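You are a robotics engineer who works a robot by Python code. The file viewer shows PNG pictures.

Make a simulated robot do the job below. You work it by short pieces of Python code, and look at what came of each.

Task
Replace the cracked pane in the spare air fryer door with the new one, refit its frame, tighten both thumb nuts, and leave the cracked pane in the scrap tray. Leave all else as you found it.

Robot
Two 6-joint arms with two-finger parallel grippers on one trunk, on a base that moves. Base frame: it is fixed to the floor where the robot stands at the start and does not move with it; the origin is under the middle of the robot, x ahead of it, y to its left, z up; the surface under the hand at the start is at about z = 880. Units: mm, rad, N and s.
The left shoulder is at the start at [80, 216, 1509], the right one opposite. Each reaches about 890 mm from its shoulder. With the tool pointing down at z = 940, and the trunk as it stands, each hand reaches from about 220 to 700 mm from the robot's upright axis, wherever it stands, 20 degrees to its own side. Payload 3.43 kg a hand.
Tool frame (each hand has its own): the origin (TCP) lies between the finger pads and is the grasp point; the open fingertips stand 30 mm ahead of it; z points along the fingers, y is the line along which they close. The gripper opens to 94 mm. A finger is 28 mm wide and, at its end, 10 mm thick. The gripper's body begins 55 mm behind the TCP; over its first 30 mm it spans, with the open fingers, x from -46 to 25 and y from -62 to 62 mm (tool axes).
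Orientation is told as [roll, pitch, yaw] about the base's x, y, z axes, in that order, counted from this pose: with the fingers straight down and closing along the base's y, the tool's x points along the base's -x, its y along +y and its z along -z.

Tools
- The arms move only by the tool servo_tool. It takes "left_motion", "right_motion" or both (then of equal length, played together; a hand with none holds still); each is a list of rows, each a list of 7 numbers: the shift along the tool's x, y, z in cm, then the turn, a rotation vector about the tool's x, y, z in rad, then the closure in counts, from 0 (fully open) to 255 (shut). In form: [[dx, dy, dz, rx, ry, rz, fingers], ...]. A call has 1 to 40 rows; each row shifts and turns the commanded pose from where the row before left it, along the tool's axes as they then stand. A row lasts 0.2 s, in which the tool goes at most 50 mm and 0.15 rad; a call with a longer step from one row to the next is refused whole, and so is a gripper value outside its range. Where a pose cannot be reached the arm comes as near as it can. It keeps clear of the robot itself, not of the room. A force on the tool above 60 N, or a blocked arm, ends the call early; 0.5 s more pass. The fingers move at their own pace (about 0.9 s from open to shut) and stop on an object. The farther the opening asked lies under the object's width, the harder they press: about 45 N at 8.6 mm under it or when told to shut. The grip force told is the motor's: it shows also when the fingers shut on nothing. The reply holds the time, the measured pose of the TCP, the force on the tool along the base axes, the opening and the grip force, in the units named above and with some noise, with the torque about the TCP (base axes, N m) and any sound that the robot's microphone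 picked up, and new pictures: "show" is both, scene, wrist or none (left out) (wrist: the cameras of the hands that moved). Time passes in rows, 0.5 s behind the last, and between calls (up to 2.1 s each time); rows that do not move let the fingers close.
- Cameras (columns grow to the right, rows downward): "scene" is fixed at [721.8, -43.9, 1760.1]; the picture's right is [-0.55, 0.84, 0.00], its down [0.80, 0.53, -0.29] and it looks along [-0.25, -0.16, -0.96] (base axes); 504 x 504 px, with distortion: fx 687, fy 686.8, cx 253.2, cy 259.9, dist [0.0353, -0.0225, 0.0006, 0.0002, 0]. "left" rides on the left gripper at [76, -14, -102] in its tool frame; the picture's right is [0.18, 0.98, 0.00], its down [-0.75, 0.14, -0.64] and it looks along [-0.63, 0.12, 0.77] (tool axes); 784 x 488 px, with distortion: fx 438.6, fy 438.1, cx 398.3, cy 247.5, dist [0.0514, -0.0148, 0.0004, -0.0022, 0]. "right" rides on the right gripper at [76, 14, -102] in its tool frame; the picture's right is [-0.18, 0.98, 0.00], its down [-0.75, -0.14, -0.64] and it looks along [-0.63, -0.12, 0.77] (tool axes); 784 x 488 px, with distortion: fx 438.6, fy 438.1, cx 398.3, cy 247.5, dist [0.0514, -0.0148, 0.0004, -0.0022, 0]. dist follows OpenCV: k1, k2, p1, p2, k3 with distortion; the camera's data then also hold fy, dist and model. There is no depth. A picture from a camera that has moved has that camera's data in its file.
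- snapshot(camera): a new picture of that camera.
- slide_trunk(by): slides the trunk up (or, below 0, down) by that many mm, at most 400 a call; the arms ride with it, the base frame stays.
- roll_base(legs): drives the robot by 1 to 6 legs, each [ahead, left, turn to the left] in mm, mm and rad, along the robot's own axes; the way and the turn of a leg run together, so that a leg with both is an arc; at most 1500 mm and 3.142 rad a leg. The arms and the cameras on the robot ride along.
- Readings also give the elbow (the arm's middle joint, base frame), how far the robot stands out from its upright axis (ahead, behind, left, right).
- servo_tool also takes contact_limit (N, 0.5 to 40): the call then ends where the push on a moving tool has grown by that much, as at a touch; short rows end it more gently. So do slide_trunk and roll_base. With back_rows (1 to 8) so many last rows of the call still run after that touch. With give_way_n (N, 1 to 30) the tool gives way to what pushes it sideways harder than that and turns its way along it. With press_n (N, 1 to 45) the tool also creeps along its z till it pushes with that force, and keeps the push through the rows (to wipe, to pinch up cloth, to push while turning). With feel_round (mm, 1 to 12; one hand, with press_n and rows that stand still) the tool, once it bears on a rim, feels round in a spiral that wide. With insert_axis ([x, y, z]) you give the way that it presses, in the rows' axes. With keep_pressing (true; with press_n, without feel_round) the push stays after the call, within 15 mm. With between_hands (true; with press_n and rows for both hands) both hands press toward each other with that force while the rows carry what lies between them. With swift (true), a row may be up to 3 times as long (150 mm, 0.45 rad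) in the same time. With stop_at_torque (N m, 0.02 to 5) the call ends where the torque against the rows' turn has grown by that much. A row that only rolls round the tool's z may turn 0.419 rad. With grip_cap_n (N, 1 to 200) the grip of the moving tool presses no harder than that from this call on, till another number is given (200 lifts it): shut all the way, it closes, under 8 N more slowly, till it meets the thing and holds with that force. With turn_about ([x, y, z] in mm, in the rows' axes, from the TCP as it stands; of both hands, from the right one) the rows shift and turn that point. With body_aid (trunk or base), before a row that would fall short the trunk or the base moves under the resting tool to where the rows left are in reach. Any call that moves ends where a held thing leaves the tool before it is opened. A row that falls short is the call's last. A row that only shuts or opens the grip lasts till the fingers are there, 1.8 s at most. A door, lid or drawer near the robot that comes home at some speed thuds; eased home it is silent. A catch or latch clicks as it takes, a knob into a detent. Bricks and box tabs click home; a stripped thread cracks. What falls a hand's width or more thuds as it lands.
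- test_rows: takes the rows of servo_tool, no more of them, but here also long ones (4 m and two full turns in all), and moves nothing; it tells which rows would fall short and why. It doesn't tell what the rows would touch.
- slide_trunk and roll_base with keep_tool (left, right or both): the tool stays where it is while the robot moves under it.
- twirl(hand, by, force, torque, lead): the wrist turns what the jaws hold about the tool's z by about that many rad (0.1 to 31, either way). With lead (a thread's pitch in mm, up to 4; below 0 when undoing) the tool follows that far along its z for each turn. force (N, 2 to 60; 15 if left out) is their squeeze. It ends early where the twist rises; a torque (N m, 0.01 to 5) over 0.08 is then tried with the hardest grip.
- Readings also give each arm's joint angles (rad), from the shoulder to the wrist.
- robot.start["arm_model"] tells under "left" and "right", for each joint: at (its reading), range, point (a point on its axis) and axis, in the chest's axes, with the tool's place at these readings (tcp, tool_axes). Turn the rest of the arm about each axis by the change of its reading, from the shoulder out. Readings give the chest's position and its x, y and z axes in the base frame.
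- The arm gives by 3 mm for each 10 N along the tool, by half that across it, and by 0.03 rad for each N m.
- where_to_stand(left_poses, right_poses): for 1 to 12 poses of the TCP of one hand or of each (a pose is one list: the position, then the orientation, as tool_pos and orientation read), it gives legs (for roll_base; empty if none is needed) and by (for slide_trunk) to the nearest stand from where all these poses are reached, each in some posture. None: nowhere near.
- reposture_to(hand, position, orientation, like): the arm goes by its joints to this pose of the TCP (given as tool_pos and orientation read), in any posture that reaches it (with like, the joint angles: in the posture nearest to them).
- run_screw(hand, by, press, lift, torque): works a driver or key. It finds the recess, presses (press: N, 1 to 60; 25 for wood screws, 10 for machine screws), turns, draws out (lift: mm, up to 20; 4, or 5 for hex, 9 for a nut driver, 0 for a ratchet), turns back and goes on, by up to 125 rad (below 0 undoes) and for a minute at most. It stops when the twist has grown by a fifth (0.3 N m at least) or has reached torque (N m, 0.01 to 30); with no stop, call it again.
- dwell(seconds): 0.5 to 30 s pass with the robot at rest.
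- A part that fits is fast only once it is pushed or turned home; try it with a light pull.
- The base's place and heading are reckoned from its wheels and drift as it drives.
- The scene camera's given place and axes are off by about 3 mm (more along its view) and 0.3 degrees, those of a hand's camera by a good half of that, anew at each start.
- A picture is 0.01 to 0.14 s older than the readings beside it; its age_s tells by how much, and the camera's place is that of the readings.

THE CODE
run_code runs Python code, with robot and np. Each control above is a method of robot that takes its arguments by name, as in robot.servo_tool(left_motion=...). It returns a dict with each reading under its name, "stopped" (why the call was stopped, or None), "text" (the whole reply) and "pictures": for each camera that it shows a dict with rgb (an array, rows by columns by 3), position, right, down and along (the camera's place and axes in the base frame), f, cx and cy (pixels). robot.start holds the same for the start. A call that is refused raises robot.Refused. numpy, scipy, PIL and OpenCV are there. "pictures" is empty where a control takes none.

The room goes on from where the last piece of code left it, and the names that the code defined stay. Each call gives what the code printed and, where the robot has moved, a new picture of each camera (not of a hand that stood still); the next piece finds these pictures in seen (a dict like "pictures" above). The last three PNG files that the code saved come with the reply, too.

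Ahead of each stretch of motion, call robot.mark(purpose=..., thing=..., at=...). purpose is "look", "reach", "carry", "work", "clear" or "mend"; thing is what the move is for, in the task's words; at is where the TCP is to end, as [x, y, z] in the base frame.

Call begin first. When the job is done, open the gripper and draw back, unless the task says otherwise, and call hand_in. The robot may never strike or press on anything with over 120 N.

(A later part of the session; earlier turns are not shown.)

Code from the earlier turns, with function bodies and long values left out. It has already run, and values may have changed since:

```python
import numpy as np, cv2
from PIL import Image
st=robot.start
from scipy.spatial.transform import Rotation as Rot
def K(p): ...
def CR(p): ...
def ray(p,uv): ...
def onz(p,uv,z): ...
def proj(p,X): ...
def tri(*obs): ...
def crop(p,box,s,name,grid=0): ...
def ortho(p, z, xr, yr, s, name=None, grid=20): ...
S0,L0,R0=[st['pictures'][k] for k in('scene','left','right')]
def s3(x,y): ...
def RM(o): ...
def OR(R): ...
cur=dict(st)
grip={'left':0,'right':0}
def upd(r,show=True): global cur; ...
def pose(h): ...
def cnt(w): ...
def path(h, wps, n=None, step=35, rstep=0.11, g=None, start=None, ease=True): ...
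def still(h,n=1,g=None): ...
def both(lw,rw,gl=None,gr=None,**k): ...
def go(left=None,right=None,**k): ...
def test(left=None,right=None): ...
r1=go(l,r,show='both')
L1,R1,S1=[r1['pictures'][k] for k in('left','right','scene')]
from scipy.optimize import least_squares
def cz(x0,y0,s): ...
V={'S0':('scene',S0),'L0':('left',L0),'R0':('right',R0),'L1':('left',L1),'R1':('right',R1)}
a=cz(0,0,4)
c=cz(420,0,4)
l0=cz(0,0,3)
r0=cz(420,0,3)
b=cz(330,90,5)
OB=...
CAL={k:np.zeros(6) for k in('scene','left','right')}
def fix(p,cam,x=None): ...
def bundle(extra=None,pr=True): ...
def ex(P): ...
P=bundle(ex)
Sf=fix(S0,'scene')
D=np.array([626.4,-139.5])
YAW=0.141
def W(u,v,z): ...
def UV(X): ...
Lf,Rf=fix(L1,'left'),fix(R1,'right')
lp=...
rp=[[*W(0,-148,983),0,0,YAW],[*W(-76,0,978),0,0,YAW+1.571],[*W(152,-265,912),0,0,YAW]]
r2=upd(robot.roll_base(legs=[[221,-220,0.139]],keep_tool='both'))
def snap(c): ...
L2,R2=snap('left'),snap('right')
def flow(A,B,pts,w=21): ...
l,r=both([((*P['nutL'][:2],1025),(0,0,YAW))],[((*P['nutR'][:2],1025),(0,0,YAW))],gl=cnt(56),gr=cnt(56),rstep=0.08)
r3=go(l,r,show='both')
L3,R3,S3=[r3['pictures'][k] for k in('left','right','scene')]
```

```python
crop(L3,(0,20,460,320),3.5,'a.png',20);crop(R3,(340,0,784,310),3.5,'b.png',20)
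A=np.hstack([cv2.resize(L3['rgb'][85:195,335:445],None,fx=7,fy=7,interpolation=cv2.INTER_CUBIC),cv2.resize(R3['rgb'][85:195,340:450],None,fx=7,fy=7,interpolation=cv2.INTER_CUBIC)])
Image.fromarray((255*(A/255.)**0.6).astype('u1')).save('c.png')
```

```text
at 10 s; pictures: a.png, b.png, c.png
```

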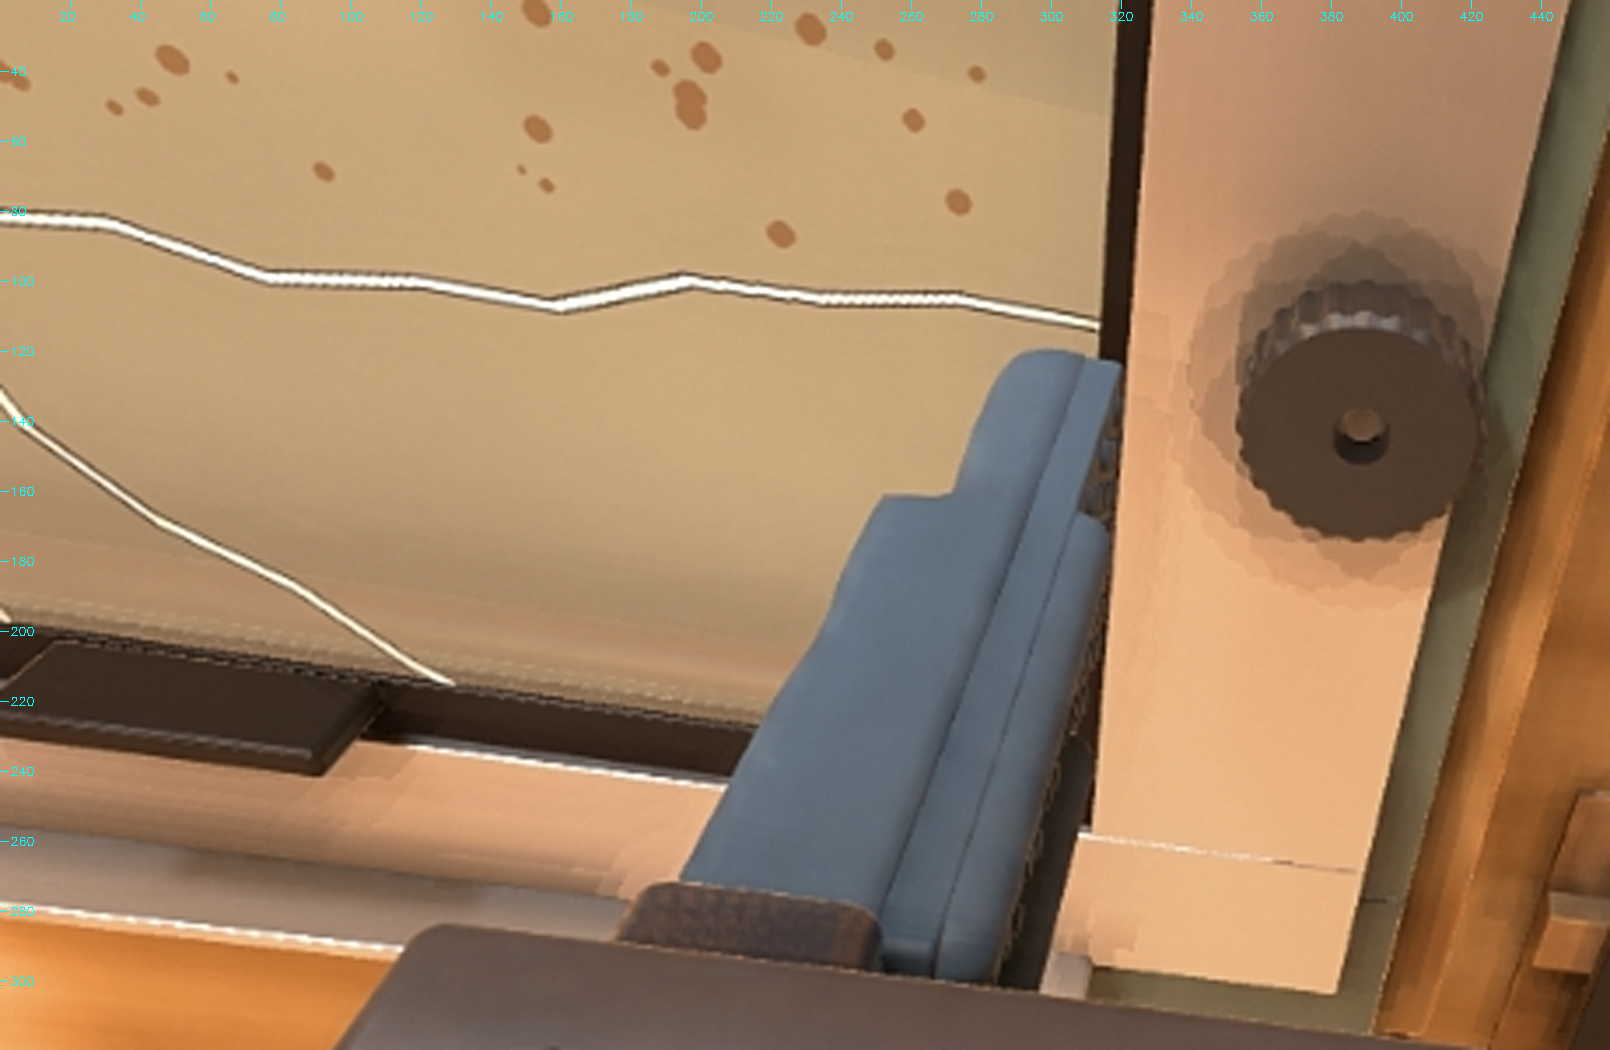

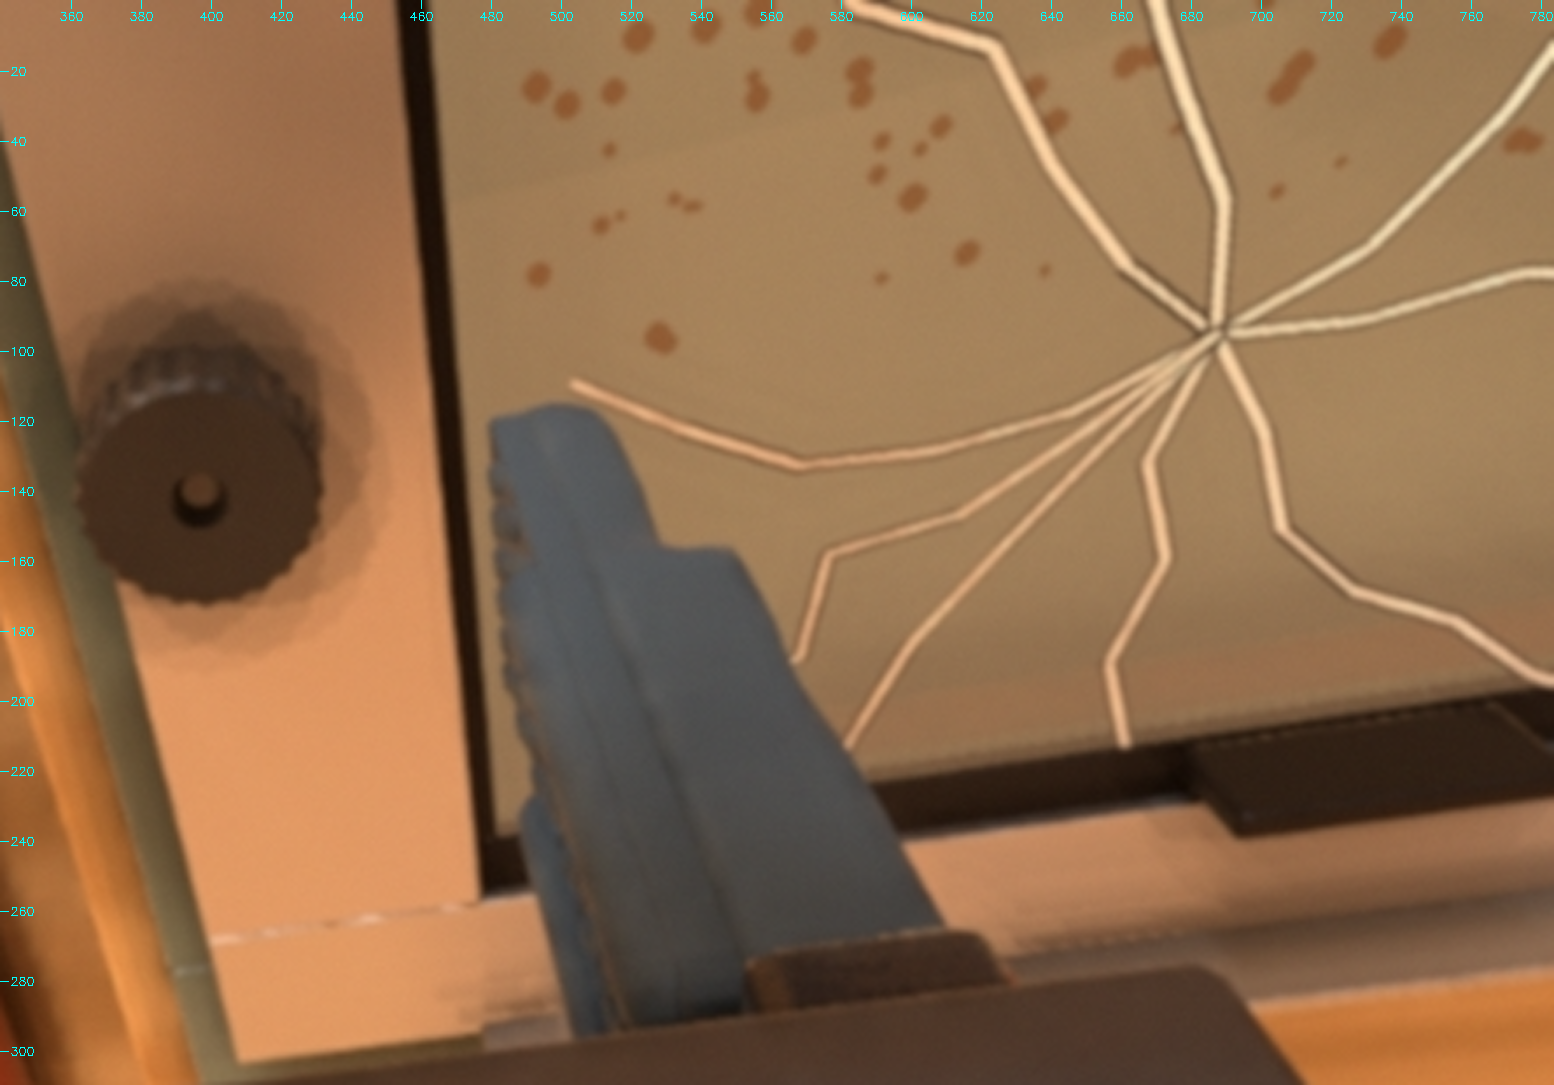

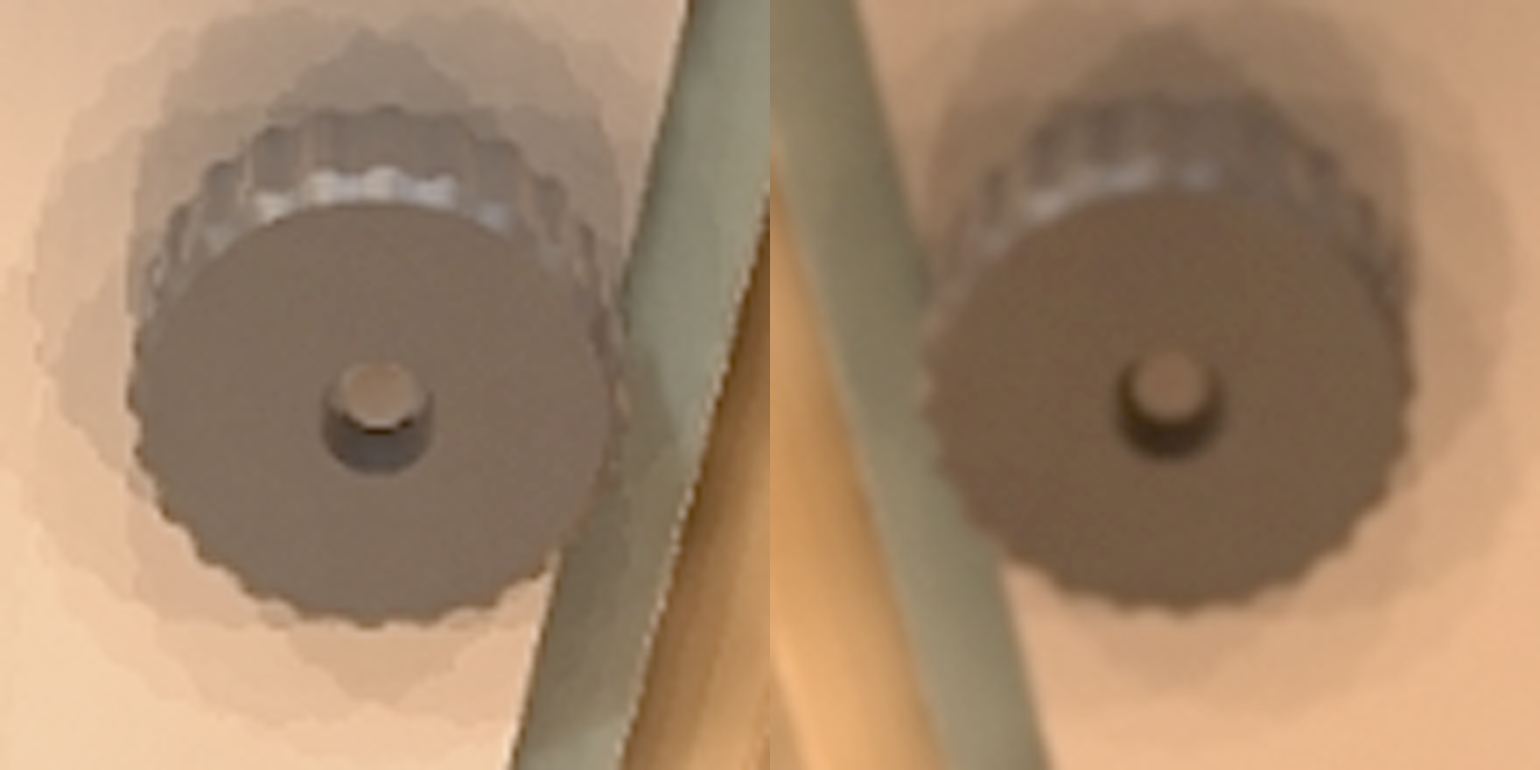

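```python
OLD={'S0','L0','R0','L1','R1'}
V.update({'L2':('left',L2),'R2':('right',R2),'L3':('left',L3),'R3':('right',R3)})
for A_,B_,v,v2 in((L1,L2,'L1','L2'),(R1,R2,'R1','R2')):
    ns=[n for n in OB if v in OB[n] and n[:2] not in('ri','ra','re')];q=flow(A_,B_,[OB[n][v] for n in ns])
    for n,uv in zip(ns,q): OB[n][v2]=tuple(uv)
a3=cz(0,20,3.5);b3=cz(340,0,3.5)
def add(v,**k):
    for n,uv in k.items(): OB.setdefault(n,{})[v]=tuple(map(float,uv))
add('L3',nutL=cz(335,85,7)(378,417),s_fl=a3(1356,872),o_fl=a3(1336,994),c5=a3(452,684),tabF_l=a3(314,764),d1=a3(958,202),d2=a3(780,234),d3=a3(913,120),k3=a3(688,281),k4=a3(557,306),np_b_nr=(475.5,252))
del OB['np_b_nr']['L3']
add('L1',o_fl=a(1309,610));add('L2',o_fl=flow(L1,L2,[a(1309,610)])[0])
add('L0',d1=l0(315,545),d2=l0(218,575),d3=l0(270,505))
add('S0',d1=s3(919,1150),d2=s3(865,1146),cc=s3(607,1066),d4=s3(478,971),k3=s3(834,1153))
add('R3',nutR=cz(340,85,7)(399,405),s_fr=b3(211,942),o_fr=b3(238,1064),i_fr=b3(481,901),c1=b3(571,383),c4=b3(1125,748),k1=b3(829,555),cc=b3(1219,333),d4=b3(660,338),tabF_r=b3(1242,826),k5=b3(1110,665),k6=b3(1166,560))
add('S0',i_fr=s3(320,1124))
add('R1',k5=c(1121,160),k6=c(1173,42))
for n in('k5','k6'): OB[n]['R2']=tuple(flow(R1,R2,[OB[n]['R1']])[0])
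del OB['k4']
TO=np.zeros(6)
def old(p,t=None):
    t=TO if t is None else t
    R=Rot.from_rotvec(t[3:]).as_matrix();c0=np.array([626.,-140,950]);q=dict(p)
    q['position']=R@(np.array(p['position'])-c0)+c0+t[:3]
    for k in('right','down','along'): q[k]=R@np.array(p[k])
    return q
def bundle(extra=None,pr=True):
    global TO
    names=[n for n in OB if len(OB[n])>1];vs=list(V)
    X0=[tri(*[(V[v][1],uv) for v,uv in OB[n].items()])[0] for n in names]
    x0=np.r_[np.zeros(24+6*len(vs)),np.ravel(X0)]
    def un(x):
        cal={k:x[6*i:6*i+6] for i,k in enumerate(('scene','left','right'))}
        dv={v:x[24+6*i:30+6*i] for i,v in enumerate(vs)}
        return cal,x[18:24],dv,dict(zip(names,x[24+6*len(vs):].reshape(-1,3)))
    def cam_(v,cal,t,dv):
        cam,p=V[v];q=fix(p,cam,cal[cam]+dv[v]);return old(q,t) if v in OLD else q
    def f(x):
        cal,t,dv,P=un(x);res=[]
        for v in vs:
            cam=V[v][0];q=cam_(v,cal,t,dv);ns=[n for n in names if v in OB[n]]
            if ns: res+=list(((proj(q,[P[n] for n in ns])-np.array([OB[n][v] for n in ns]))/(0.45 if cam=='scene' else 0.7)).ravel())
            res+=list(dv[v]/(np.array([.4]*3+[.0015]*3)*(0.01 if cam=='scene' else 1)))
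        res+=list(cal['scene']/np.array([2,2,4,.004,.004,.004]))
        for k in('left','right'): res+=list(cal[k]/np.array([1.2,1.2,2,.0025,.0025,.0025]))
        res+=list(t/np.array([5,5,.3,.0005,.0005,.01]))
        if extra: res+=list(extra(P))
        return np.array(res)
    s=least_squares(f,x0,loss='soft_l1',f_scale=2,x_scale='jac');cal,TO,dv,P=un(s.x);CAL.update(cal)
    global CV; CV={v:cam_(v,cal,TO,dv) for v in vs}
    if pr:
        print('cost',s.cost,{k:v.round(4) for k,v in cal.items()},TO.round(4))
        for n in names: print(n,P[n].round(1),{v:(proj(CV[v],P[n])[0]-OB[n][v]).round(1).tolist() for v in OB[n]})
    return P
def ex(P):
    fr=[P[n][2] for n in P if n[:2] in('i_','s_','o_')];gl=[P[n][2] for n in P if n[0] in 'ckd' and len(n)==2]
    return [*(np.array(fr)-np.mean(fr))/.3,*(np.array(gl)-np.mean(gl))/.3,(P['nutL'][2]-P['nutR'][2])/.3]
P=bundle(ex)
q=CV['L3'];z=P['nutL'][2]
print('dia',np.linalg.norm(onz(q,cz(335,85,7)(128,410),z)-onz(q,cz(335,85,7)(629,410),z)),'hole',np.linalg.norm(onz(q,cz(335,85,7)(321,417),z)-onz(q,cz(335,85,7)(434,417),z)),'stud',np.linalg.norm(onz(q,cz(335,85,7)(340,393),z-3)-onz(q,cz(335,85,7)(420,393),z-3)))
for zz in(z-2,z-3,z-4):print(zz,onz(q,cz(335,85,7)(380,393),zz).round(1))
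for zz in(950,952,954):print(zz,onz(q,cz(335,85,7)(370,108),zz).round(1)-P['nutL'])
```

```text
cost 72.68907554422856 {'scene': array([ 0.5253, -0.8749, -3.0118,  0.0006,  0.004 ,  0.0037]), 'left': array([-0.8625,  0.8868, -1.1345, -0.0004,  0.001 , -0.0034]), 'right': array([ 0.4529,  0.8696, -0.3301,  0.0015,  0.0002,  0.0019])} [ 3.5334 -1.254   0.1199  0.0001  0.     -0.0004]
nutL [609.4   4.3 967.8] {'S0': [-0.1, -0.4], 'L1': [0.4, -0.2], 'L2': [0.6, 0.0], 'L3': [-0.7, 0.4]}
nutR [ 650.4 -286.5  967.8] {'S0': [0.3, 0.1], 'R1': [-0.1, 0.1], 'R2': [-0.1, 0.1], 'R3': [-0.1, -0.0]}
i_fl [692.1 -12.3 952.7] {'S0': [0.0, 0.0], 'L1': [-0.1, 0.1], 'L2': [0.0, -0.1]}
s_fl [687.1  29.  952.7] {'S0': [0.3, 0.2], 'L1': [-0.6, -0.1], 'L2': [-0.6, -0.2], 'L3': [0.5, 0.1]}
i_nl [534.  -34.7 952.7] {'S0': [0.1, 0.0], 'L0': [-0.1, 0.1]}
s_nl [528.3   6.2 952.7] {'S0': [0.3, 0.7], 'L0': [-0.5, -0.2]}
g_nl [542.7 -36.2 950.6] {'S0': [0.0, 0.1], 'L0': [-0.0, -0.0]}
o_nr [ 544.7 -315.1  952.7] {'S0': [-0.1, -0.1], 'R0': [0.2, 0.0]}
s_nr [ 572.6 -311.5  952.8] {'S0': [0.1, 0.3], 'R0': [-0.3, -0.2]}
s_fr [ 733.  -288.6  952.5] {'S0': [0.8, -0.4], 'R1': [-0.2, 0.4], 'R2': [-0.2, 0.5], 'R3': [0.2, 0.6]}
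o_fr [ 759.5 -285.2  952.9] {'S0': [0.0, 0.5], 'R1': [-0.4, -0.0], 'R2': [-0.3, -0.0], 'R3': [0.2, -0.5]}
c1 [ 647.1 -240.8  948.6] {'S0': [-0.7, -0.1], 'R1': [0.6, 0.1], 'R2': [-10.3, -1.3], 'R3': [1.4, 0.6]}
c2 [ 703.9 -230.5  948.5] {'S0': [0.3, -0.2], 'R1': [0.7, -0.4], 'R2': [-0.8, 1.2]}
c3 [ 709.9 -197.4  948.7] {'S0': [-0.2, 0.2], 'R1': [-0.1, -0.5], 'R2': [0.0, -0.0]}
c4 [ 704.3 -157.8  948.7] {'S0': [-0.7, 0.3], 'R1': [-0.1, -0.0], 'R2': [0.5, -0.1], 'R3': [-0.1, -0.5]}
k1 [ 671.9 -205.4  948.5] {'S0': [-0.2, -0.3], 'R1': [-0.2, 0.1], 'R2': [0.4, -0.3], 'R3': [0.2, 0.3]}
k2 [ 686.6 -206.   948.7] {'S0': [-0.6, 0.2], 'R1': [-0.1, -0.4], 'R2': [0.3, -0.2]}
c5 [ 696.9 -102.4  948.5] {'S0': [0.4, 0.3], 'L1': [0.2, 0.2], 'L2': [-0.5, -0.2], 'L3': [-0.3, -0.1]}
c6 [ 567.2 -200.5  948.5] {'S0': [0.1, -0.2], 'R0': [0.1, 0.3]}
tabF_l [ 702.  -112.   964.7] {'S0': [-0.7, -1.6], 'L1': [-0.1, 0.1], 'L2': [0.3, 0.3], 'L3': [0.6, 0.1]}
tabF_r [ 708.3 -147.9  963. ] {'S0': [1.1, -0.2], 'R1': [0.0, -0.1], 'R2': [0.2, 0.1], 'R3': [-0.7, 0.5]}
ribF_l [718.1  -6.6 968.4] {'S0': [-0.0, -0.0], 'L1': [0.0, 0.0]}
np_g_nr [713.8 113.1 898.1] {'L0': [0.0, 0.3], 'L1': [0.0, -0.2], 'L2': [-0.0, -0.1]}
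np_b_nr [705.4  96.  893.9] {'L0': [0.0, 0.3], 'L1': [0.0, -0.4], 'L2': [-0.0, 0.1]}
rest_nr [711.7  84.  883.9] {'L0': [0.1, 0.4], 'L1': [0.0, -0.3]}
rail_nr [739.7  87.5 891.5] {'L0': [0.0, 0.1], 'L1': [0.0, -0.1]}
o_fl [714.4  33.8 952.8] {'L3': [-0.3, -0.3], 'L1': [0.2, 0.2], 'L2': [0.2, 0.1]}
d1 [605.8 -45.4 948.6] {'L3': [-0.3, -0.1], 'L0': [0.2, 0.1], 'S0': [0.2, 0.1]}
d2 [616.1 -64.1 948.6] {'L3': [-0.1, -0.2], 'L0': [0.1, 0.2], 'S0': [0.1, 0.1]}
d3 [598.5 -51.2 948.6] {'L3': [-0.0, -0.0], 'L0': [0.0, 0.0]}
k3 [625.3 -73.6 948.7] {'L3': [0.4, -0.1], 'S0': [-0.6, -0.1]}
cc [ 645.1 -166.7  948.5] {'S0': [0.0, -0.1], 'R3': [0.0, 0.1]}
d4 [ 641.9 -231.5  948.6] {'S0': [0.1, 0.1], 'R3': [-0.1, -0.0]}
i_fr [ 725.6 -247.2  952.8] {'R3': [0.1, -0.3], 'S0': [-0.2, 0.1]}
k5 [ 690.6 -164.3  948.6] {'R3': [-0.3, 0.0], 'R1': [-0.1, -0.1], 'R2': [0.4, 0.1]}
k6 [ 674.3 -162.6  948.5] {'R3': [-0.4, -1.0], 'R1': [-0.0, 0.5], 'R2': [0.7, 0.5]}
dia 28.521771672208228 hole 6.445175009391581 stud 4.6220675269422475
965.7808251489648 [608.6   4.5 965.8]
964.7808251489648 [609.1   4.6 964.8]
963.7808251489648 [609.6   4.8 963.8]
950 [-10.38281933  -3.84232137 -17.78082515]
952 [-11.08281933  -4.04232137 -15.78082515]
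954 [-11.88281933  -4.24232137 -13.78082515]
at 10 s; pictures: none, as the robot has not moved
```

```python
NL,NR=P['nutL'].copy(),P['nutR'].copy()
l,r=both([((*NL[:2],986),(0,0,YAW))],[((*NR[:2],986),(0,0,YAW))],gl=cnt(40),gr=cnt(40),step=12)
robot.mark(purpose="reach",thing="both thumb nuts",at=[float(NL[0]),float(NL[1]),986])
r4=go(l,r,show='wrist')
L4,R4=[r4['pictures'][k] for k in('left','right')]
A=np.hstack([cv2.resize(L4['rgb'][100:300,300:480],None,fx=4,fy=4,interpolation=cv2.INTER_CUBIC),cv2.resize(R4['rgb'][100:300,310:490],None,fx=4,fy=4,interpolation=cv2.INTER_CUBIC)])
Image.fromarray((255*(A/255.)**0.6).astype('u1')).save('c.png')
print(proj(fix(L4,'left'),NL),proj(fix(R4,'right'),NR))
```

```text
left [609.6, 6.5, 986.8] [-0.005, 0.001, 0.146] F [-0.2, -0.1, -0.3] M [-0.01, -0.03, -0.02] op 40.2 g 0.2
right [651.1, -289.3, 988.4] [0.003, -0.003, 0.14] F [0.5, -0.5, -0.3] M [0.02, -0.01, 0.0] op 39.9 g 0.1
t 11.8 stopped: None {"left joints allow a turn about the tool's z of": [3.142, -2.793], "right joints allow a turn about the tool's z of": [2.793, -3.142]}
[[393.13558838 189.32587104]] [[407.33866431 183.41986405]]
at 12 s; pictures: scene, right, left, c.png
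```

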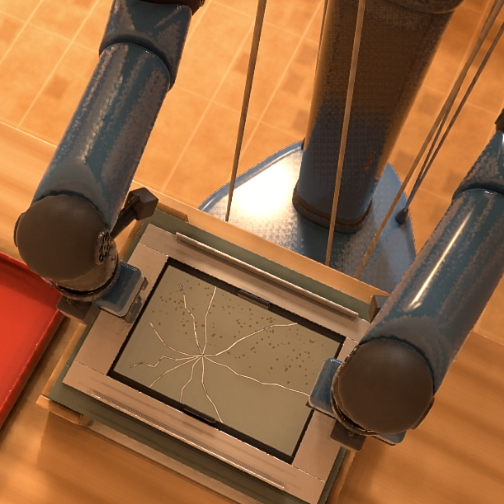

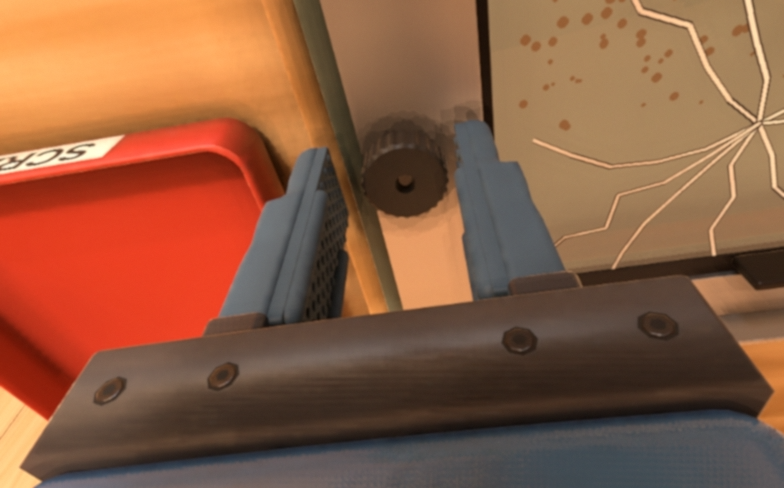

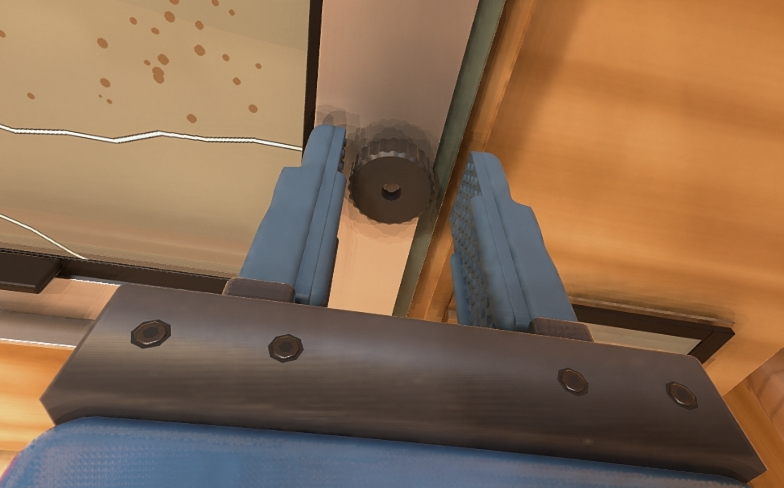

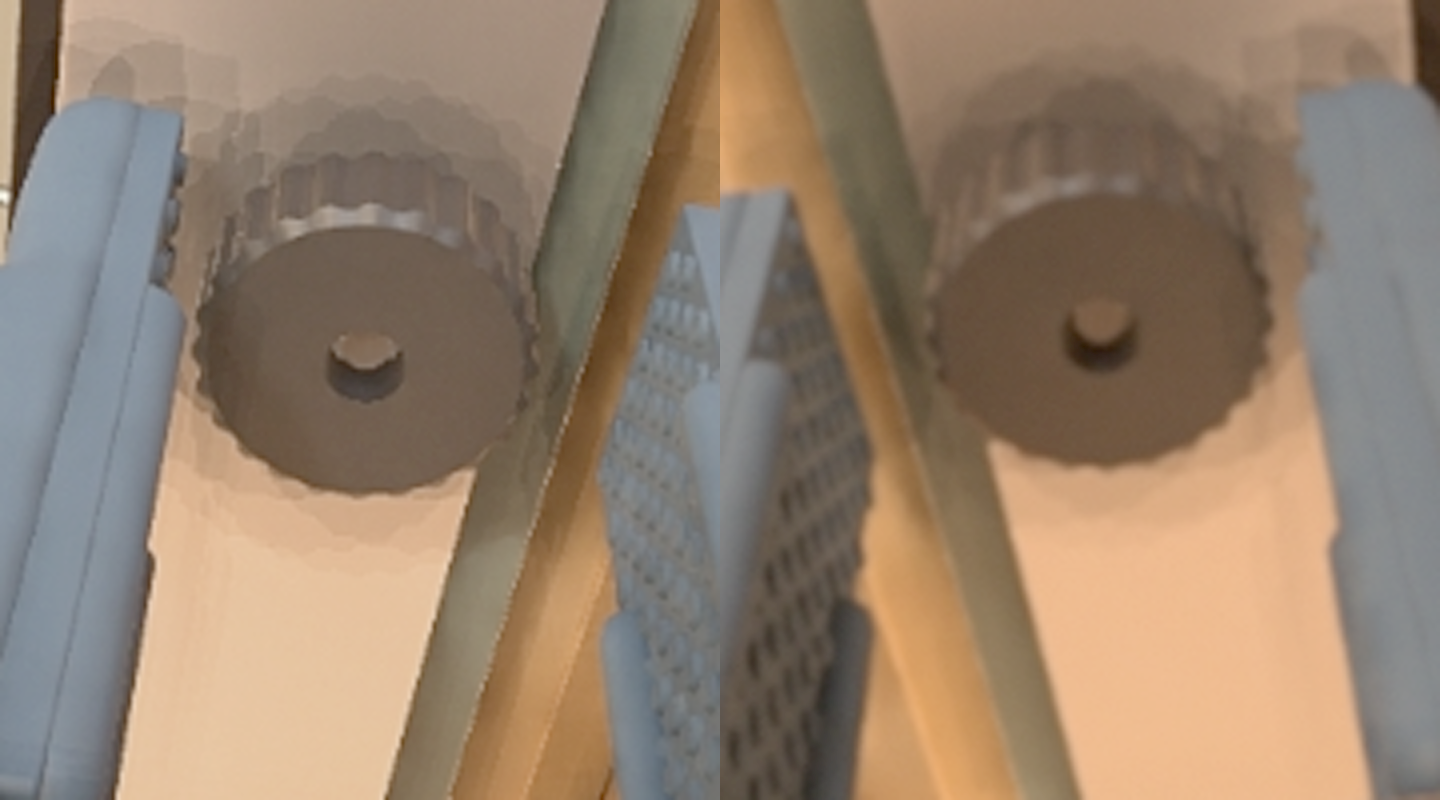

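```python
for i in range(4):
    s=robot.snapshot(camera='left');s2=robot.snapshot(camera='right')
    if i==0: print(s.keys(),s['text'])
    for ss,cn in((s,'left'),(s2,'right')):
        p=ss['pictures'][cn];print(cn,p['position'],p['along'],ss.get(cn+'_tool_pos'),ss.get('clock'))
print(L4['position'],L4['along'],R4['position'],R4['along'])
L4b,R4b=s['pictures']['left'],s2['pictures']['right']
uvL=cz(300,100,4)(365,367);uvR=cz(310,100,4)(1101-720,338)
print(uvL,flow(L4,L4b,[uvL]),uvR,flow(R4,R4b,[uvR]))
```

```text
dict_keys(['stopped', 'text', 'taken', 'pictures']) taken
left [ 535.3  -17.9 1088.4] [ 0.6076  0.205  -0.7673] None None
right [ 574.3 -287.1 1089.1] [ 0.6441 -0.0251 -0.7646] None None
left [ 535.3  -17.9 1088.4] [ 0.6076  0.205  -0.7673] None None
right [ 574.3 -287.1 1089.1] [ 0.6441 -0.0251 -0.7646] None None
left [ 535.3  -17.9 1088.4] [ 0.6076  0.205  -0.7673] None None
right [ 574.3 -287.1 1089.1] [ 0.6441 -0.0251 -0.7646] None None
left [ 535.3  -17.9 1088.4] [ 0.6076  0.205  -0.7673] None None
right [ 574.3 -287.1 1089.1] [ 0.6441 -0.0251 -0.7646] None None
[ 535.3  -17.9 1088.4] [ 0.6076  0.205  -0.7673] [ 574.3 -287.1 1089.1] [ 0.6441 -0.0251 -0.7646]
(390.875, 191.375) [[390.65793 191.46913]] (404.875, 184.125) [[404.8892  184.16498]]
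at 12 s; pictures: none, as the robot has not moved
```

```python
def tcam(h,cal=True):
    s=1 if h=='left' else -1
    p=dict(L0 if h=='left' else R0)
    # camera in tool frame, mean over the views taken
    ps=[];Rs=[]
    for r_ in(st,r1,r3,r4):
        q=r_['pictures'][h];Rt=RM(r_[h+'_orientation']);ps.append(Rt.T@(q['position']-np.array(r_[h+'_tool_pos'])));Rs.append(Rt.T@CR(q))
    p['position']=np.mean(ps,0);Rm=Rot.from_matrix(np.array(Rs)).mean().as_matrix();p['right'],p['down'],p['along']=Rm.T
    if not cal: print(h,np.round(ps,1).tolist(),[round(float(Rot.from_matrix(Rm.T@R).magnitude()),4) for R in Rs])
    return fix(p,h) if cal else p
for cal in(False,True):
    TL,TR=tcam('left',cal),tcam('right',cal)
    print('L tips',[onz(TL,uv,30).round(1) for uv in[cz(300,100,4)(182,113),cz(300,100,4)(686,207),l0(776,339),a3(1120,364),b(1087,374)]],'far',onz(TL,cz(300,100,4)(598,470),30).round(1),onz(TL,b(946,690),30).round(1))
    print('R tips',[onz(TR,uv,30).round(1) for uv in[cz(310,100,4)(1298-720,95),cz(310,100,4)(788-720,190),r0(366,329),b3(491,422)]],'far',onz(TR,cz(310,100,4)(874-720,460),30).round(1))
    print('nut in tool',onz(TL,uvL,986.8-967.8).round(1),onz(TR,uvR,988.4-967.8).round(1))
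```

```text
left [[77.6, -14.5, -100.6], [76.8, -14.1, -102.3], [77.9, -11.5, -103.7], [77.2, -13.8, -101.5]] [0.0024, 0.0015, 0.0016, 0.0009]
right [[75.9, 14.0, -101.0], [76.4, 13.3, -102.7], [75.4, 12.7, -104.0], [75.4, 13.2, -100.9]] [0.002, 0.0028, 0.0016, 0.0016]
L tips [array([ 14.4, -18.9,  30. ]), array([14. , 22.9, 30. ]), array([ 14.3, -45.7,  30. ]), array([ 14.3, -27. ,  30. ]), array([13.9, 49.4, 30. ])] far [-13.4  22.7  30. ] [-13.3  49.8  30. ]
R tips [array([14.1, 19.7, 30. ]), array([ 13.6, -22.3,  30. ]), array([13.5, 46.7, 30. ]), array([13.6, 27.8, 30. ])] far [-14.1 -22.4  30. ]
nut in tool [ 0.7 -1.6 19. ] [ 0.7  1.4 20.6]
L tips [array([ 13.5, -19.8,  30. ]), array([13.2, 22.5, 30. ]), array([ 13.2, -46.9,  30. ]), array([ 13.4, -27.9,  30. ]), array([13.2, 49.3, 30. ])] far [-14.5  22.3  30. ] [-14.2  49.7  30. ]
R tips [array([13.4, 20.3, 30. ]), array([ 12.9, -22. ,  30. ]), array([12.7, 47.4, 30. ]), array([12.9, 28.4, 30. ])] far [-14.9 -22.1  30. ]
nut in tool [-0.4 -2.2 19. ] [-0.1  1.8 20.6]
at 12 s; pictures: none, as the robot has not moved
```

```python
def nomcam(h):
    s=-1 if h=='left' else 1
    p=dict(L0 if h=='left' else R0);p['position']=np.array([76.4,13.7*s,-102.])
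    a_,b_=tcam('left',False),tcam('right',False)
    Ml=CR(a_);Mr=CR(b_);Fy=np.diag([1,-1,1.]);Fx=np.diag([-1,1,1.])
    M=Rot.from_matrix(np.array([Ml,Fy@Mr@Fx])).mean().as_matrix()
    if h=='right': M=Fy@M@Fx
    p['right'],p['down'],p['along']=M.T;return p
import io,contextlib
with contextlib.redirect_stdout(io.StringIO()): NC={h:nomcam(h) for h in('left','right')}
def camtool(p,h):
    R=CR(p)@CR(NC[h]).T;return np.array(p['position'])-R@NC[h]['position'],R
for r_ in(st,r1,r3,r4):
    for h in('left','right'):
        t,R=camtool(r_['pictures'][h],h);print(h,t.round(1),OR(R).round(4),(np.array(r_[h+'_tool_pos'])-t).round(1))
TIPS={'left':[(1,-1,40,cz(300,100,4)(182,113)),(1,1,40,cz(300,100,4)(686,207)),(1,-1,94,l0(776,339)),(1,-1,56,a3(1120,364)),(1,1,94,b(1087,374)),(-1,1,40,cz(300,100,4)(598,470)),(-1,1,94,b(946,690))],
'right':[(1,1,40,cz(310,100,4)(1298-720,95)),(1,-1,40,cz(310,100,4)(788-720,190)),(1,1,94,r0(366,329)),(1,1,56,b3(491,422)),(-1,-1,40,cz(310,100,4)(874-720,460))]}
V.update({'L4':('left',L4),'R4':('right',R4)})
def blob(p,uv,r=5):
    g=p['rgb'].astype(float)[...,2]+p['rgb'].astype(float)[...,1];x,y=int(round(uv[0])),int(round(uv[1]))
    w=g[y-r:y+r+1,x-r:x+r+1];w=np.clip(np.percentile(w,85)-w,0,None);w=np.clip(w-w.max()*.4,0,None)
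    Y,X=np.mgrid[-r:r+1,-r:r+1];return (x+(w*X).sum()/w.sum(),y+(w*Y).sum()/w.sum())
add('L4',nutL=uvL,d1=blob(L4,(253,108),7),d2=blob(L4,(192,118),7),d3=blob(L4,(237,81),7))
add('R4',nutR=uvR,d4=blob(R4,(564,125),8),cc=(760,123),c1=(533,140.5),c4=(714,255))
OB['c1'].pop('R2')
def bundle(extra=None,pr=True):
    global TO,CV,TP
    names=[n for n in OB if len(OB[n])>1];vs=list(V)
    X0=[P[n] if n in P else tri(*[(V[v][1],uv) for v,uv in OB[n].items()])[0] for n in names]
    x0=np.r_[np.zeros(27+6*len(vs)),np.ravel(X0)]
    def un(x):
        cal={k:x[6*i:6*i+6] for i,k in enumerate(('scene','left','right'))}
        dv={v:x[27+6*i:33+6*i] for i,v in enumerate(vs)}
        return cal,x[18:24],x[24:27],dv,dict(zip(names,x[27+6*len(vs):].reshape(-1,3)))
    def cam_(v,cal,t,dv):
        cam,p=V[v];q=fix(p,cam,cal[cam]+dv[v]);return old(q,t) if v in OLD else q
    def f(x):
        cal,t,tp,dv,P=un(x);res=[]
        for v in vs:
            cam=V[v][0];q=cam_(v,cal,t,dv);ns=[n for n in names if v in OB[n]]
            if ns: res+=list(((proj(q,[P[n] for n in ns])-np.array([OB[n][v] for n in ns]))/(0.45 if cam=='scene' else 0.7)).ravel())
            res+=list(dv[v]/(np.array([.5]*3+[.0015]*3)*(0.01 if cam=='scene' else 1)))
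        res+=list(cal['scene']/np.array([2,2,4,.004,.004,.004]))
        for k in('left','right'):
            res+=list(cal[k]/np.array([1.2,1.2,2,.0025,.0025,.0025]))
            X=[(sx*(14+tp[0]),sy*(w/2+tp[1]),30+tp[2]) for sx,sy,w,_ in TIPS[k]]
            res+=list(((proj(fix(NC[k],k,cal[k]),X)-np.array([e[3] for e in TIPS[k]]))/0.7).ravel())
        res+=list(t/np.array([5,5,.3,.0005,.0005,.01]))+list(tp/np.array([.4,1.5,.7]))
        if extra: res+=list(extra(P))
        return np.array(res)
    s=least_squares(f,x0,loss='soft_l1',f_scale=2,x_scale='jac');cal,TO,TP,dv,P_=un(s.x);CAL.update(cal)
    CV={v:cam_(v,cal,TO,dv) for v in vs}
    print('cost',s.cost,{k:v.round(4) for k,v in cal.items()},TO.round(4),TP.round(2))
    if pr:
        for v in vs: print(v,dv[v].round(4))
        for n in names:
            e={v:(proj(CV[v],P_[n])[0]-OB[n][v]).round(1).tolist() for v in OB[n]}
            print(n,P_[n].round(1),{v:x for v,x in e.items() if np.abs(x).max()>0.9})
    return P_
P=bundle(ex)
for h,v,n in(('left','L4','nutL'),('right','R4','nutR')):
    R=CR(CV[v])@CR(fix(NC[h],h)).T;t=CV[v]['position']-R@fix(NC[h],h)['position'];print(h,t.round(1),OR(R).round(4),'nut in tool',(R.T@(P[n]-t)).round(1))
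```

```text
left [ 519.8  104.5 1056.1] [-0.      0.0032 -0.0011] [1.4 1.  1.5]
right [ 469.1 -371.7 1056.6] [-0.0008  0.0005  0.    ] [-0.3 -0.1  1.1]
left [ 573.3   38.2 1095.5] [-0.004  -0.3337  0.2491] [ 0.3  0.5 -0.2]
right [ 595.6 -320.5 1094.3] [-0.0009 -0.3254 -0.099 ] [ 0.1  0.6 -1. ]
left [ 604.5    7.3 1025.7] [0.0037 0.0018 0.1385] [ 1.8 -2.1 -1.7]
right [ 647.4 -285.5 1026.7] [-0.0001  0.0039  0.1407] [-1.1  0.8 -1.9]
left [608.9   6.3 986.3] [-0.0052  0.0003  0.1462] [0.7 0.2 0.5]
right [ 652.2 -289.5  987.3] [ 0.0039 -0.0037  0.141 ] [-1.1  0.2  1.1]
cost 50.765283312284716 {'scene': array([ 0.3264, -1.0502, -0.1798,  0.0012,  0.004 ,  0.0022]), 'left': array([-1.6624, -0.4102, -1.7527, -0.0005,  0.0014, -0.0045]), 'right': array([0.8939, 0.7185, 0.0281, 0.0019, 0.    , 0.0006])} [ 3.8717 -1.6138  0.0992  0.0001  0.      0.0006] [-0.22  1.05 -0.13]
S0 [ 0. -0. -0.  0.  0.  0.]
L0 [-0.331   0.8719 -0.1681 -0.0023 -0.0003 -0.0011]
R0 [-0.0833  0.1484  0.0304 -0.0003 -0.0002  0.0005]
L1 [ 0.355  -0.1758  0.0286  0.0007  0.0009 -0.0001]
R1 [-0.0144 -0.321  -0.147   0.0009  0.     -0.0003]
L2 [ 0.0568  0.0995  0.0496 -0.0002  0.     -0.0002]
R2 [-0.0969  0.2194 -0.4879 -0.0001  0.0004  0.0002]
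L3 [-0.3926  0.1091  0.5144  0.      0.0001 -0.0003]
R3 [-0.2634 -0.0697  0.6783  0.0002 -0.001  -0.0006]
L4 [ 0.3018 -0.2777 -0.2264  0.0004  0.0002  0.0002]
R4 [ 0.3077 -0.1112 -0.1319  0.0002  0.0003  0.0004]
nutL [608.5   2.9 967.9] {}
nutR [ 650.2 -286.5  967.9] {}
i_fl [691.1 -13.4 952.9] {}
s_fl [686.   27.7 952.9] {}
i_nl [533.4 -36.1 952.8] {}
s_nl [527.6   4.7 952.8] {}
g_nl [542.2 -37.6 950.6] {}
o_nr [ 544.9 -315.4  952.8] {}
s_nr [ 572.6 -311.8  953. ] {}
s_fr [ 732.4 -288.6  952.6] {}
o_fr [ 758.8 -285.2  953. ] {}
c1 [ 646.7 -241.5  948.7] {}
c2 [ 703.4 -230.8  948.7] {'R2': [-0.9, 1.1]}
c3 [ 709.3 -197.8  948.9] {}
c4 [ 703.6 -158.3  948.8] {}
k1 [ 671.4 -205.8  948.7] {}
k2 [ 686.1 -206.4  948.8] {}
c5 [ 696.  -103.3  948.7] {}
c6 [ 567.  -201.3  948.6] {}
tabF_l [ 701.  -112.8  964.8] {'S0': [-0.7, -1.8]}
tabF_r [ 707.5 -148.5  963.1] {'S0': [1.0, -0.2]}
ribF_l [716.9  -7.7 968.5] {}
np_g_nr [713.6 112.1 897.2] {}
np_b_nr [705.1  94.9 893.1] {}
rest_nr [711.4  82.8 883.2] {}
rail_nr [739.5  86.5 890.8] {}
o_fl [713.3  32.5 952.9] {}
d1 [605.1 -46.6 948.7] {}
d2 [615.4 -65.1 948.7] {}
d3 [597.8 -52.4 948.7] {}
k3 [624.5 -74.6 948.8] {}
cc [ 644.7 -167.4  948.7] {}
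d4 [ 641.5 -231.9  948.8] {}
i_fr [ 725.  -247.4  952.9] {}
k5 [ 690.  -164.9  948.8] {}
k6 [ 673.8 -163.2  948.7] {}
left [608.4   6.4 986.3] [-0.005   0.0008  0.1462] nut in tool [ 0.4 -3.4 18.4]
right [ 652.  -289.1  987.3] [ 0.0044 -0.0036  0.1409] nut in tool [ 1.5  2.8 19.4]
at 12 s; pictures: none, as the robot has not moved
```

```python
def meas(h,r=None):
    p=(r['pictures'][h] if r is not None and h in r.get('pictures',{}) else snap(h))
    t,R=camtool(p,h);last[h]=p
    return 0.7*t+0.3*np.array(cur[h+'_tool_pos']),R
last={}
EST={'left':(np.array([608.4,6.4,986.6]),RM([-.003,0,.145])),'right':(np.array([651.9,-288.7,987.6]),RM([.003,-.002,.141]))}
MEAS={}
def pose(h): return EST[h]
def integ(ps,rows):
    p,R=ps
    for r in rows: p=p+R@np.array(r[:3])*10;R=R@Rot.from_rotvec(r[3:6]).as_matrix()
    return p,R
def blend(a,b,w):
    return a[0]*(1-w)+b[0]*w, a[1]@Rot.from_rotvec(w*Rot.from_matrix(a[1].T@b[1]).as_rotvec()).as_matrix()
def rep(h):
    t,R=MEAS[h];print(' ',h,'meas',t.round(1),OR(R).round(4),'est',EST[h][0].round(1),OR(EST[h][1]).round(4),'F',cur[h+'_contact_force'],'M',cur[h+'_moment'],'op',cur[h+'_opening'],'g',cur[h+'_grip_force'])
def extra_(r): print('t',r['clock'],'stopped:',r['stopped'],{k:v for k,v in r.items() if k not in st and 'joints allow' not in k})
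def go(left=None,right=None,w=0.4,**k):
    a={}
    if left is not None: a['left_motion']=left
    if right is not None: a['right_motion']=right
    k.setdefault('show','both')
    r=robot.servo_tool(**a,**k);upd(r,False)
    for h,rows in(('left',left),('right',right)):
        if rows is None: continue
        grip[h]=rows[-1][6];MEAS[h]=meas(h,r);e=integ(EST[h],rows)
        EST[h]=MEAS[h] if (r['stopped'] or np.linalg.norm(e[0]-MEAS[h][0])>5 or 'press_n' in k or 'give_way_n' in k) else blend(e,MEAS[h],w)
        rep(h)
    extra_(r);return r
def sync(h,r):
    upd(r,False);MEAS[h]=EST[h]=meas(h,r);rep(h);extra_(r)
def zoom2(name='c.png',L=None,R=None,box=(100,300)):
    L=L or last['left'];R=R or last['right']
    A=np.hstack([cv2.resize(L['rgb'][box[0]:box[1],300:480],None,fx=4,fy=4,interpolation=cv2.INTER_CUBIC),cv2.resize(R['rgb'][box[0]:box[1],310:490],None,fx=4,fy=4,interpolation=cv2.INTER_CUBIC)])
    Image.fromarray((255*(A/255.)**0.6).astype('u1')).save(name)
NL,NR=P['nutL'].copy(),P['nutR'].copy()
l,r=both([((*NL[:2],986),(0,0,YAW))],[((*NR[:2],986),(0,0,YAW))],gl=cnt(35),gr=cnt(35),step=12)
r5=go(l,r);zoom2()
```

```text
left meas [609.1   2.3 986.3] [-0.0042 -0.0022  0.1393] est [608.8   2.7 986.1] [-0.0017 -0.0009  0.1403] F [0.1, -0.2, 0.8] M [-0.02, 0.01, 0.0] op 35.4 g 0.1
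  right meas [ 651.2 -285.5  985.9] [ 0.0057 -0.0029  0.1407] est [ 650.6 -286.1  986. ] [ 0.0023 -0.0012  0.1409] F [0.5, -0.5, 0.2] M [-0.03, 0.01, 0.01] op 35.1 g 0.0
t 12.7 stopped: None {}
at 13 s; pictures: scene, right, left, c.png
```

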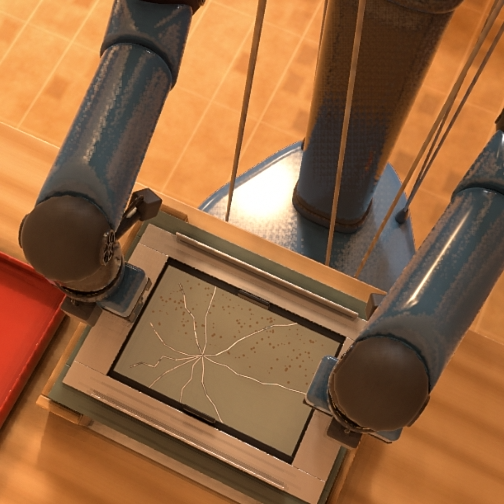

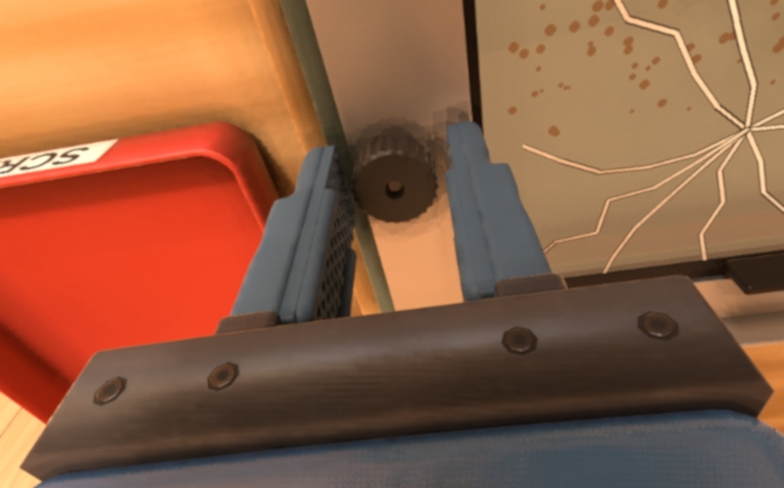

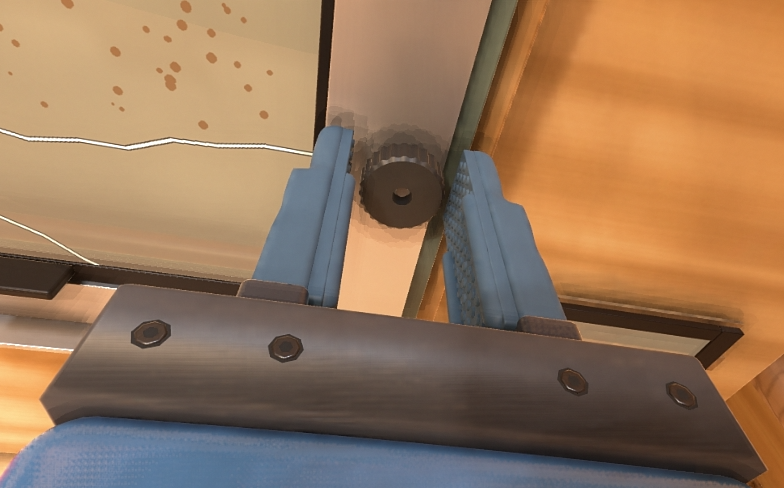

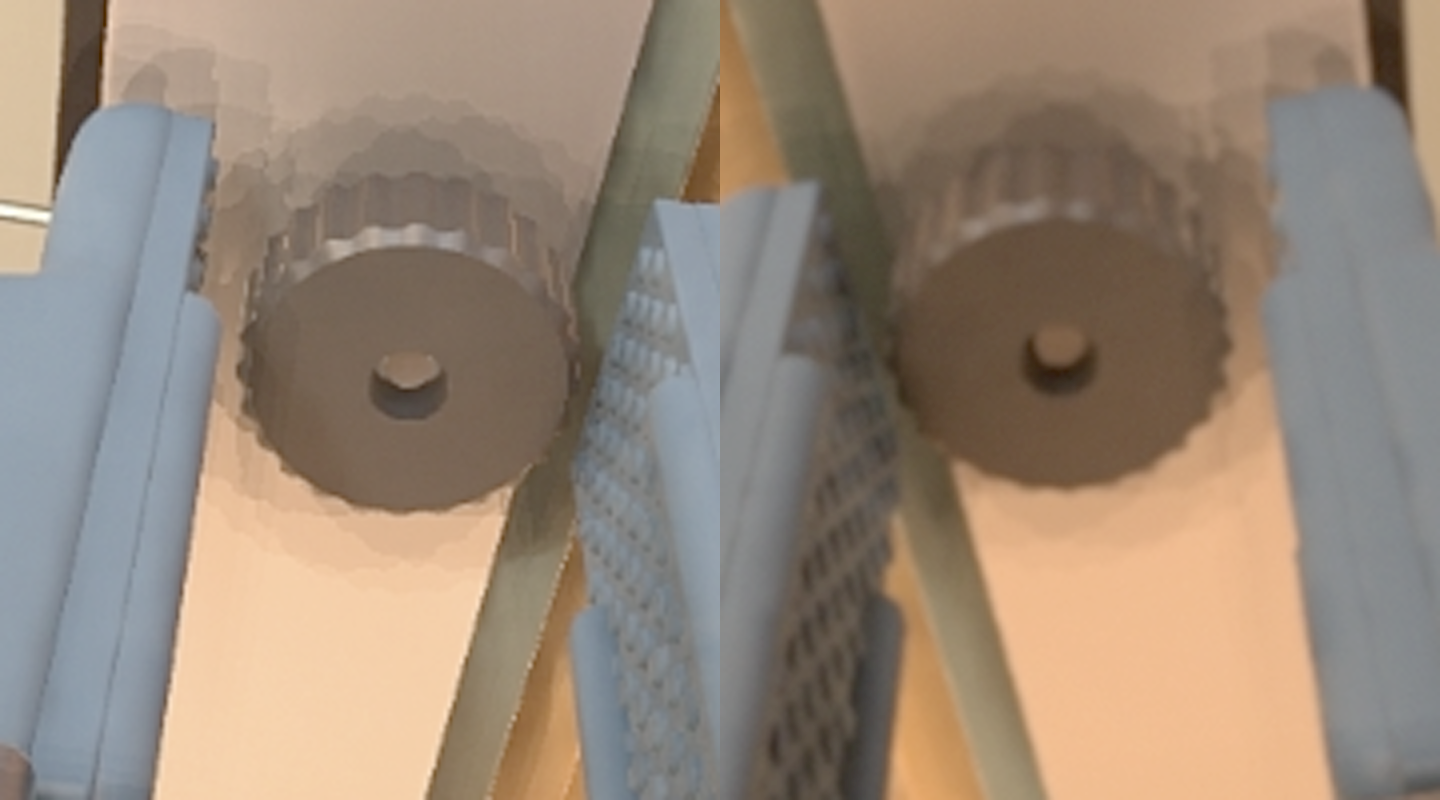

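```python
L5,R5=last['left'],last['right']
robot.mark(purpose="work",thing="undo the left thumb nut",at=[float(NL[0]),float(NL[1]),988])
r=robot.twirl(hand='left',by=-12.6,force=30,torque=1.0,lead=-0.8)
sync('left',r);print(r['text']);zoom2(R=dict(rgb=np.roll(L5['rgb'],10,1)))
```

```text
left meas [608.9   2.2 986.9] [-0.0045 -0.0124  0.159 ] est [608.9   2.2 986.9] [-0.0045 -0.0124  0.159 ] F [0.2, -0.2, -0.4] M [-0.01, 0.01, 0.02] op 41.6 g 0.0
t 71.8 stopped: None {'left_mean force': [-0.12, 0.22, 0.15], 'right_mean force': [-0.08, -0.04, -0.17], 'fingers rolled': -12.601, 'strokes': 6}
clock: 71.8
left_tool_pos: [608.4, 2.0, 986.5]
left_orientation: [-0.001, -0.012, 0.159]
left_contact_force: [0.2, -0.2, -0.4]
left_mean force: [-0.12, 0.22, 0.15]
left_moment: [-0.01, 0.01, 0.02]
left_opening: 41.6
left_grip_force: 0.0
left_joint angles: [-0.195, -0.091, 0.0, 1.93, 0.002, -1.826, 0.218]
left_elbow: [290.5, 20.0, 1144.6]
right_tool_pos: [649.0, -287.0, 986.1]
right_orientation: [0.003, -0.003, 0.14]
right_contact_force: [0.4, -0.1, 0.6]
right_mean force: [-0.08, -0.04, -0.17]
right_moment: [0.0, 0.03, -0.02]
right_opening: 35.1
right_grip_force: 0.1
right_joint angles: [-0.236, -0.077, 0.0, 1.911, 0.003, -1.831, 0.234]
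right_elbow: [352.2, -402.6, 1144.3]
trunk travel left (down, up): [-840.0, 0.0]
robot x, y, heading: [236.1, -201.7, 0.137]
stands out: [443.0, 349.0, 347.0, 346.0]
chest position: [236.6, -202.8, 1508.9]
chest axes: [[0.9906, 0.1369, -0.0002], [-0.1369, 0.9906, 0.0], [0.0002, 0.0, 1.0]]
fingers rolled: -12.601
strokes: 6
at 72 s; pictures: scene, left, c.png
```

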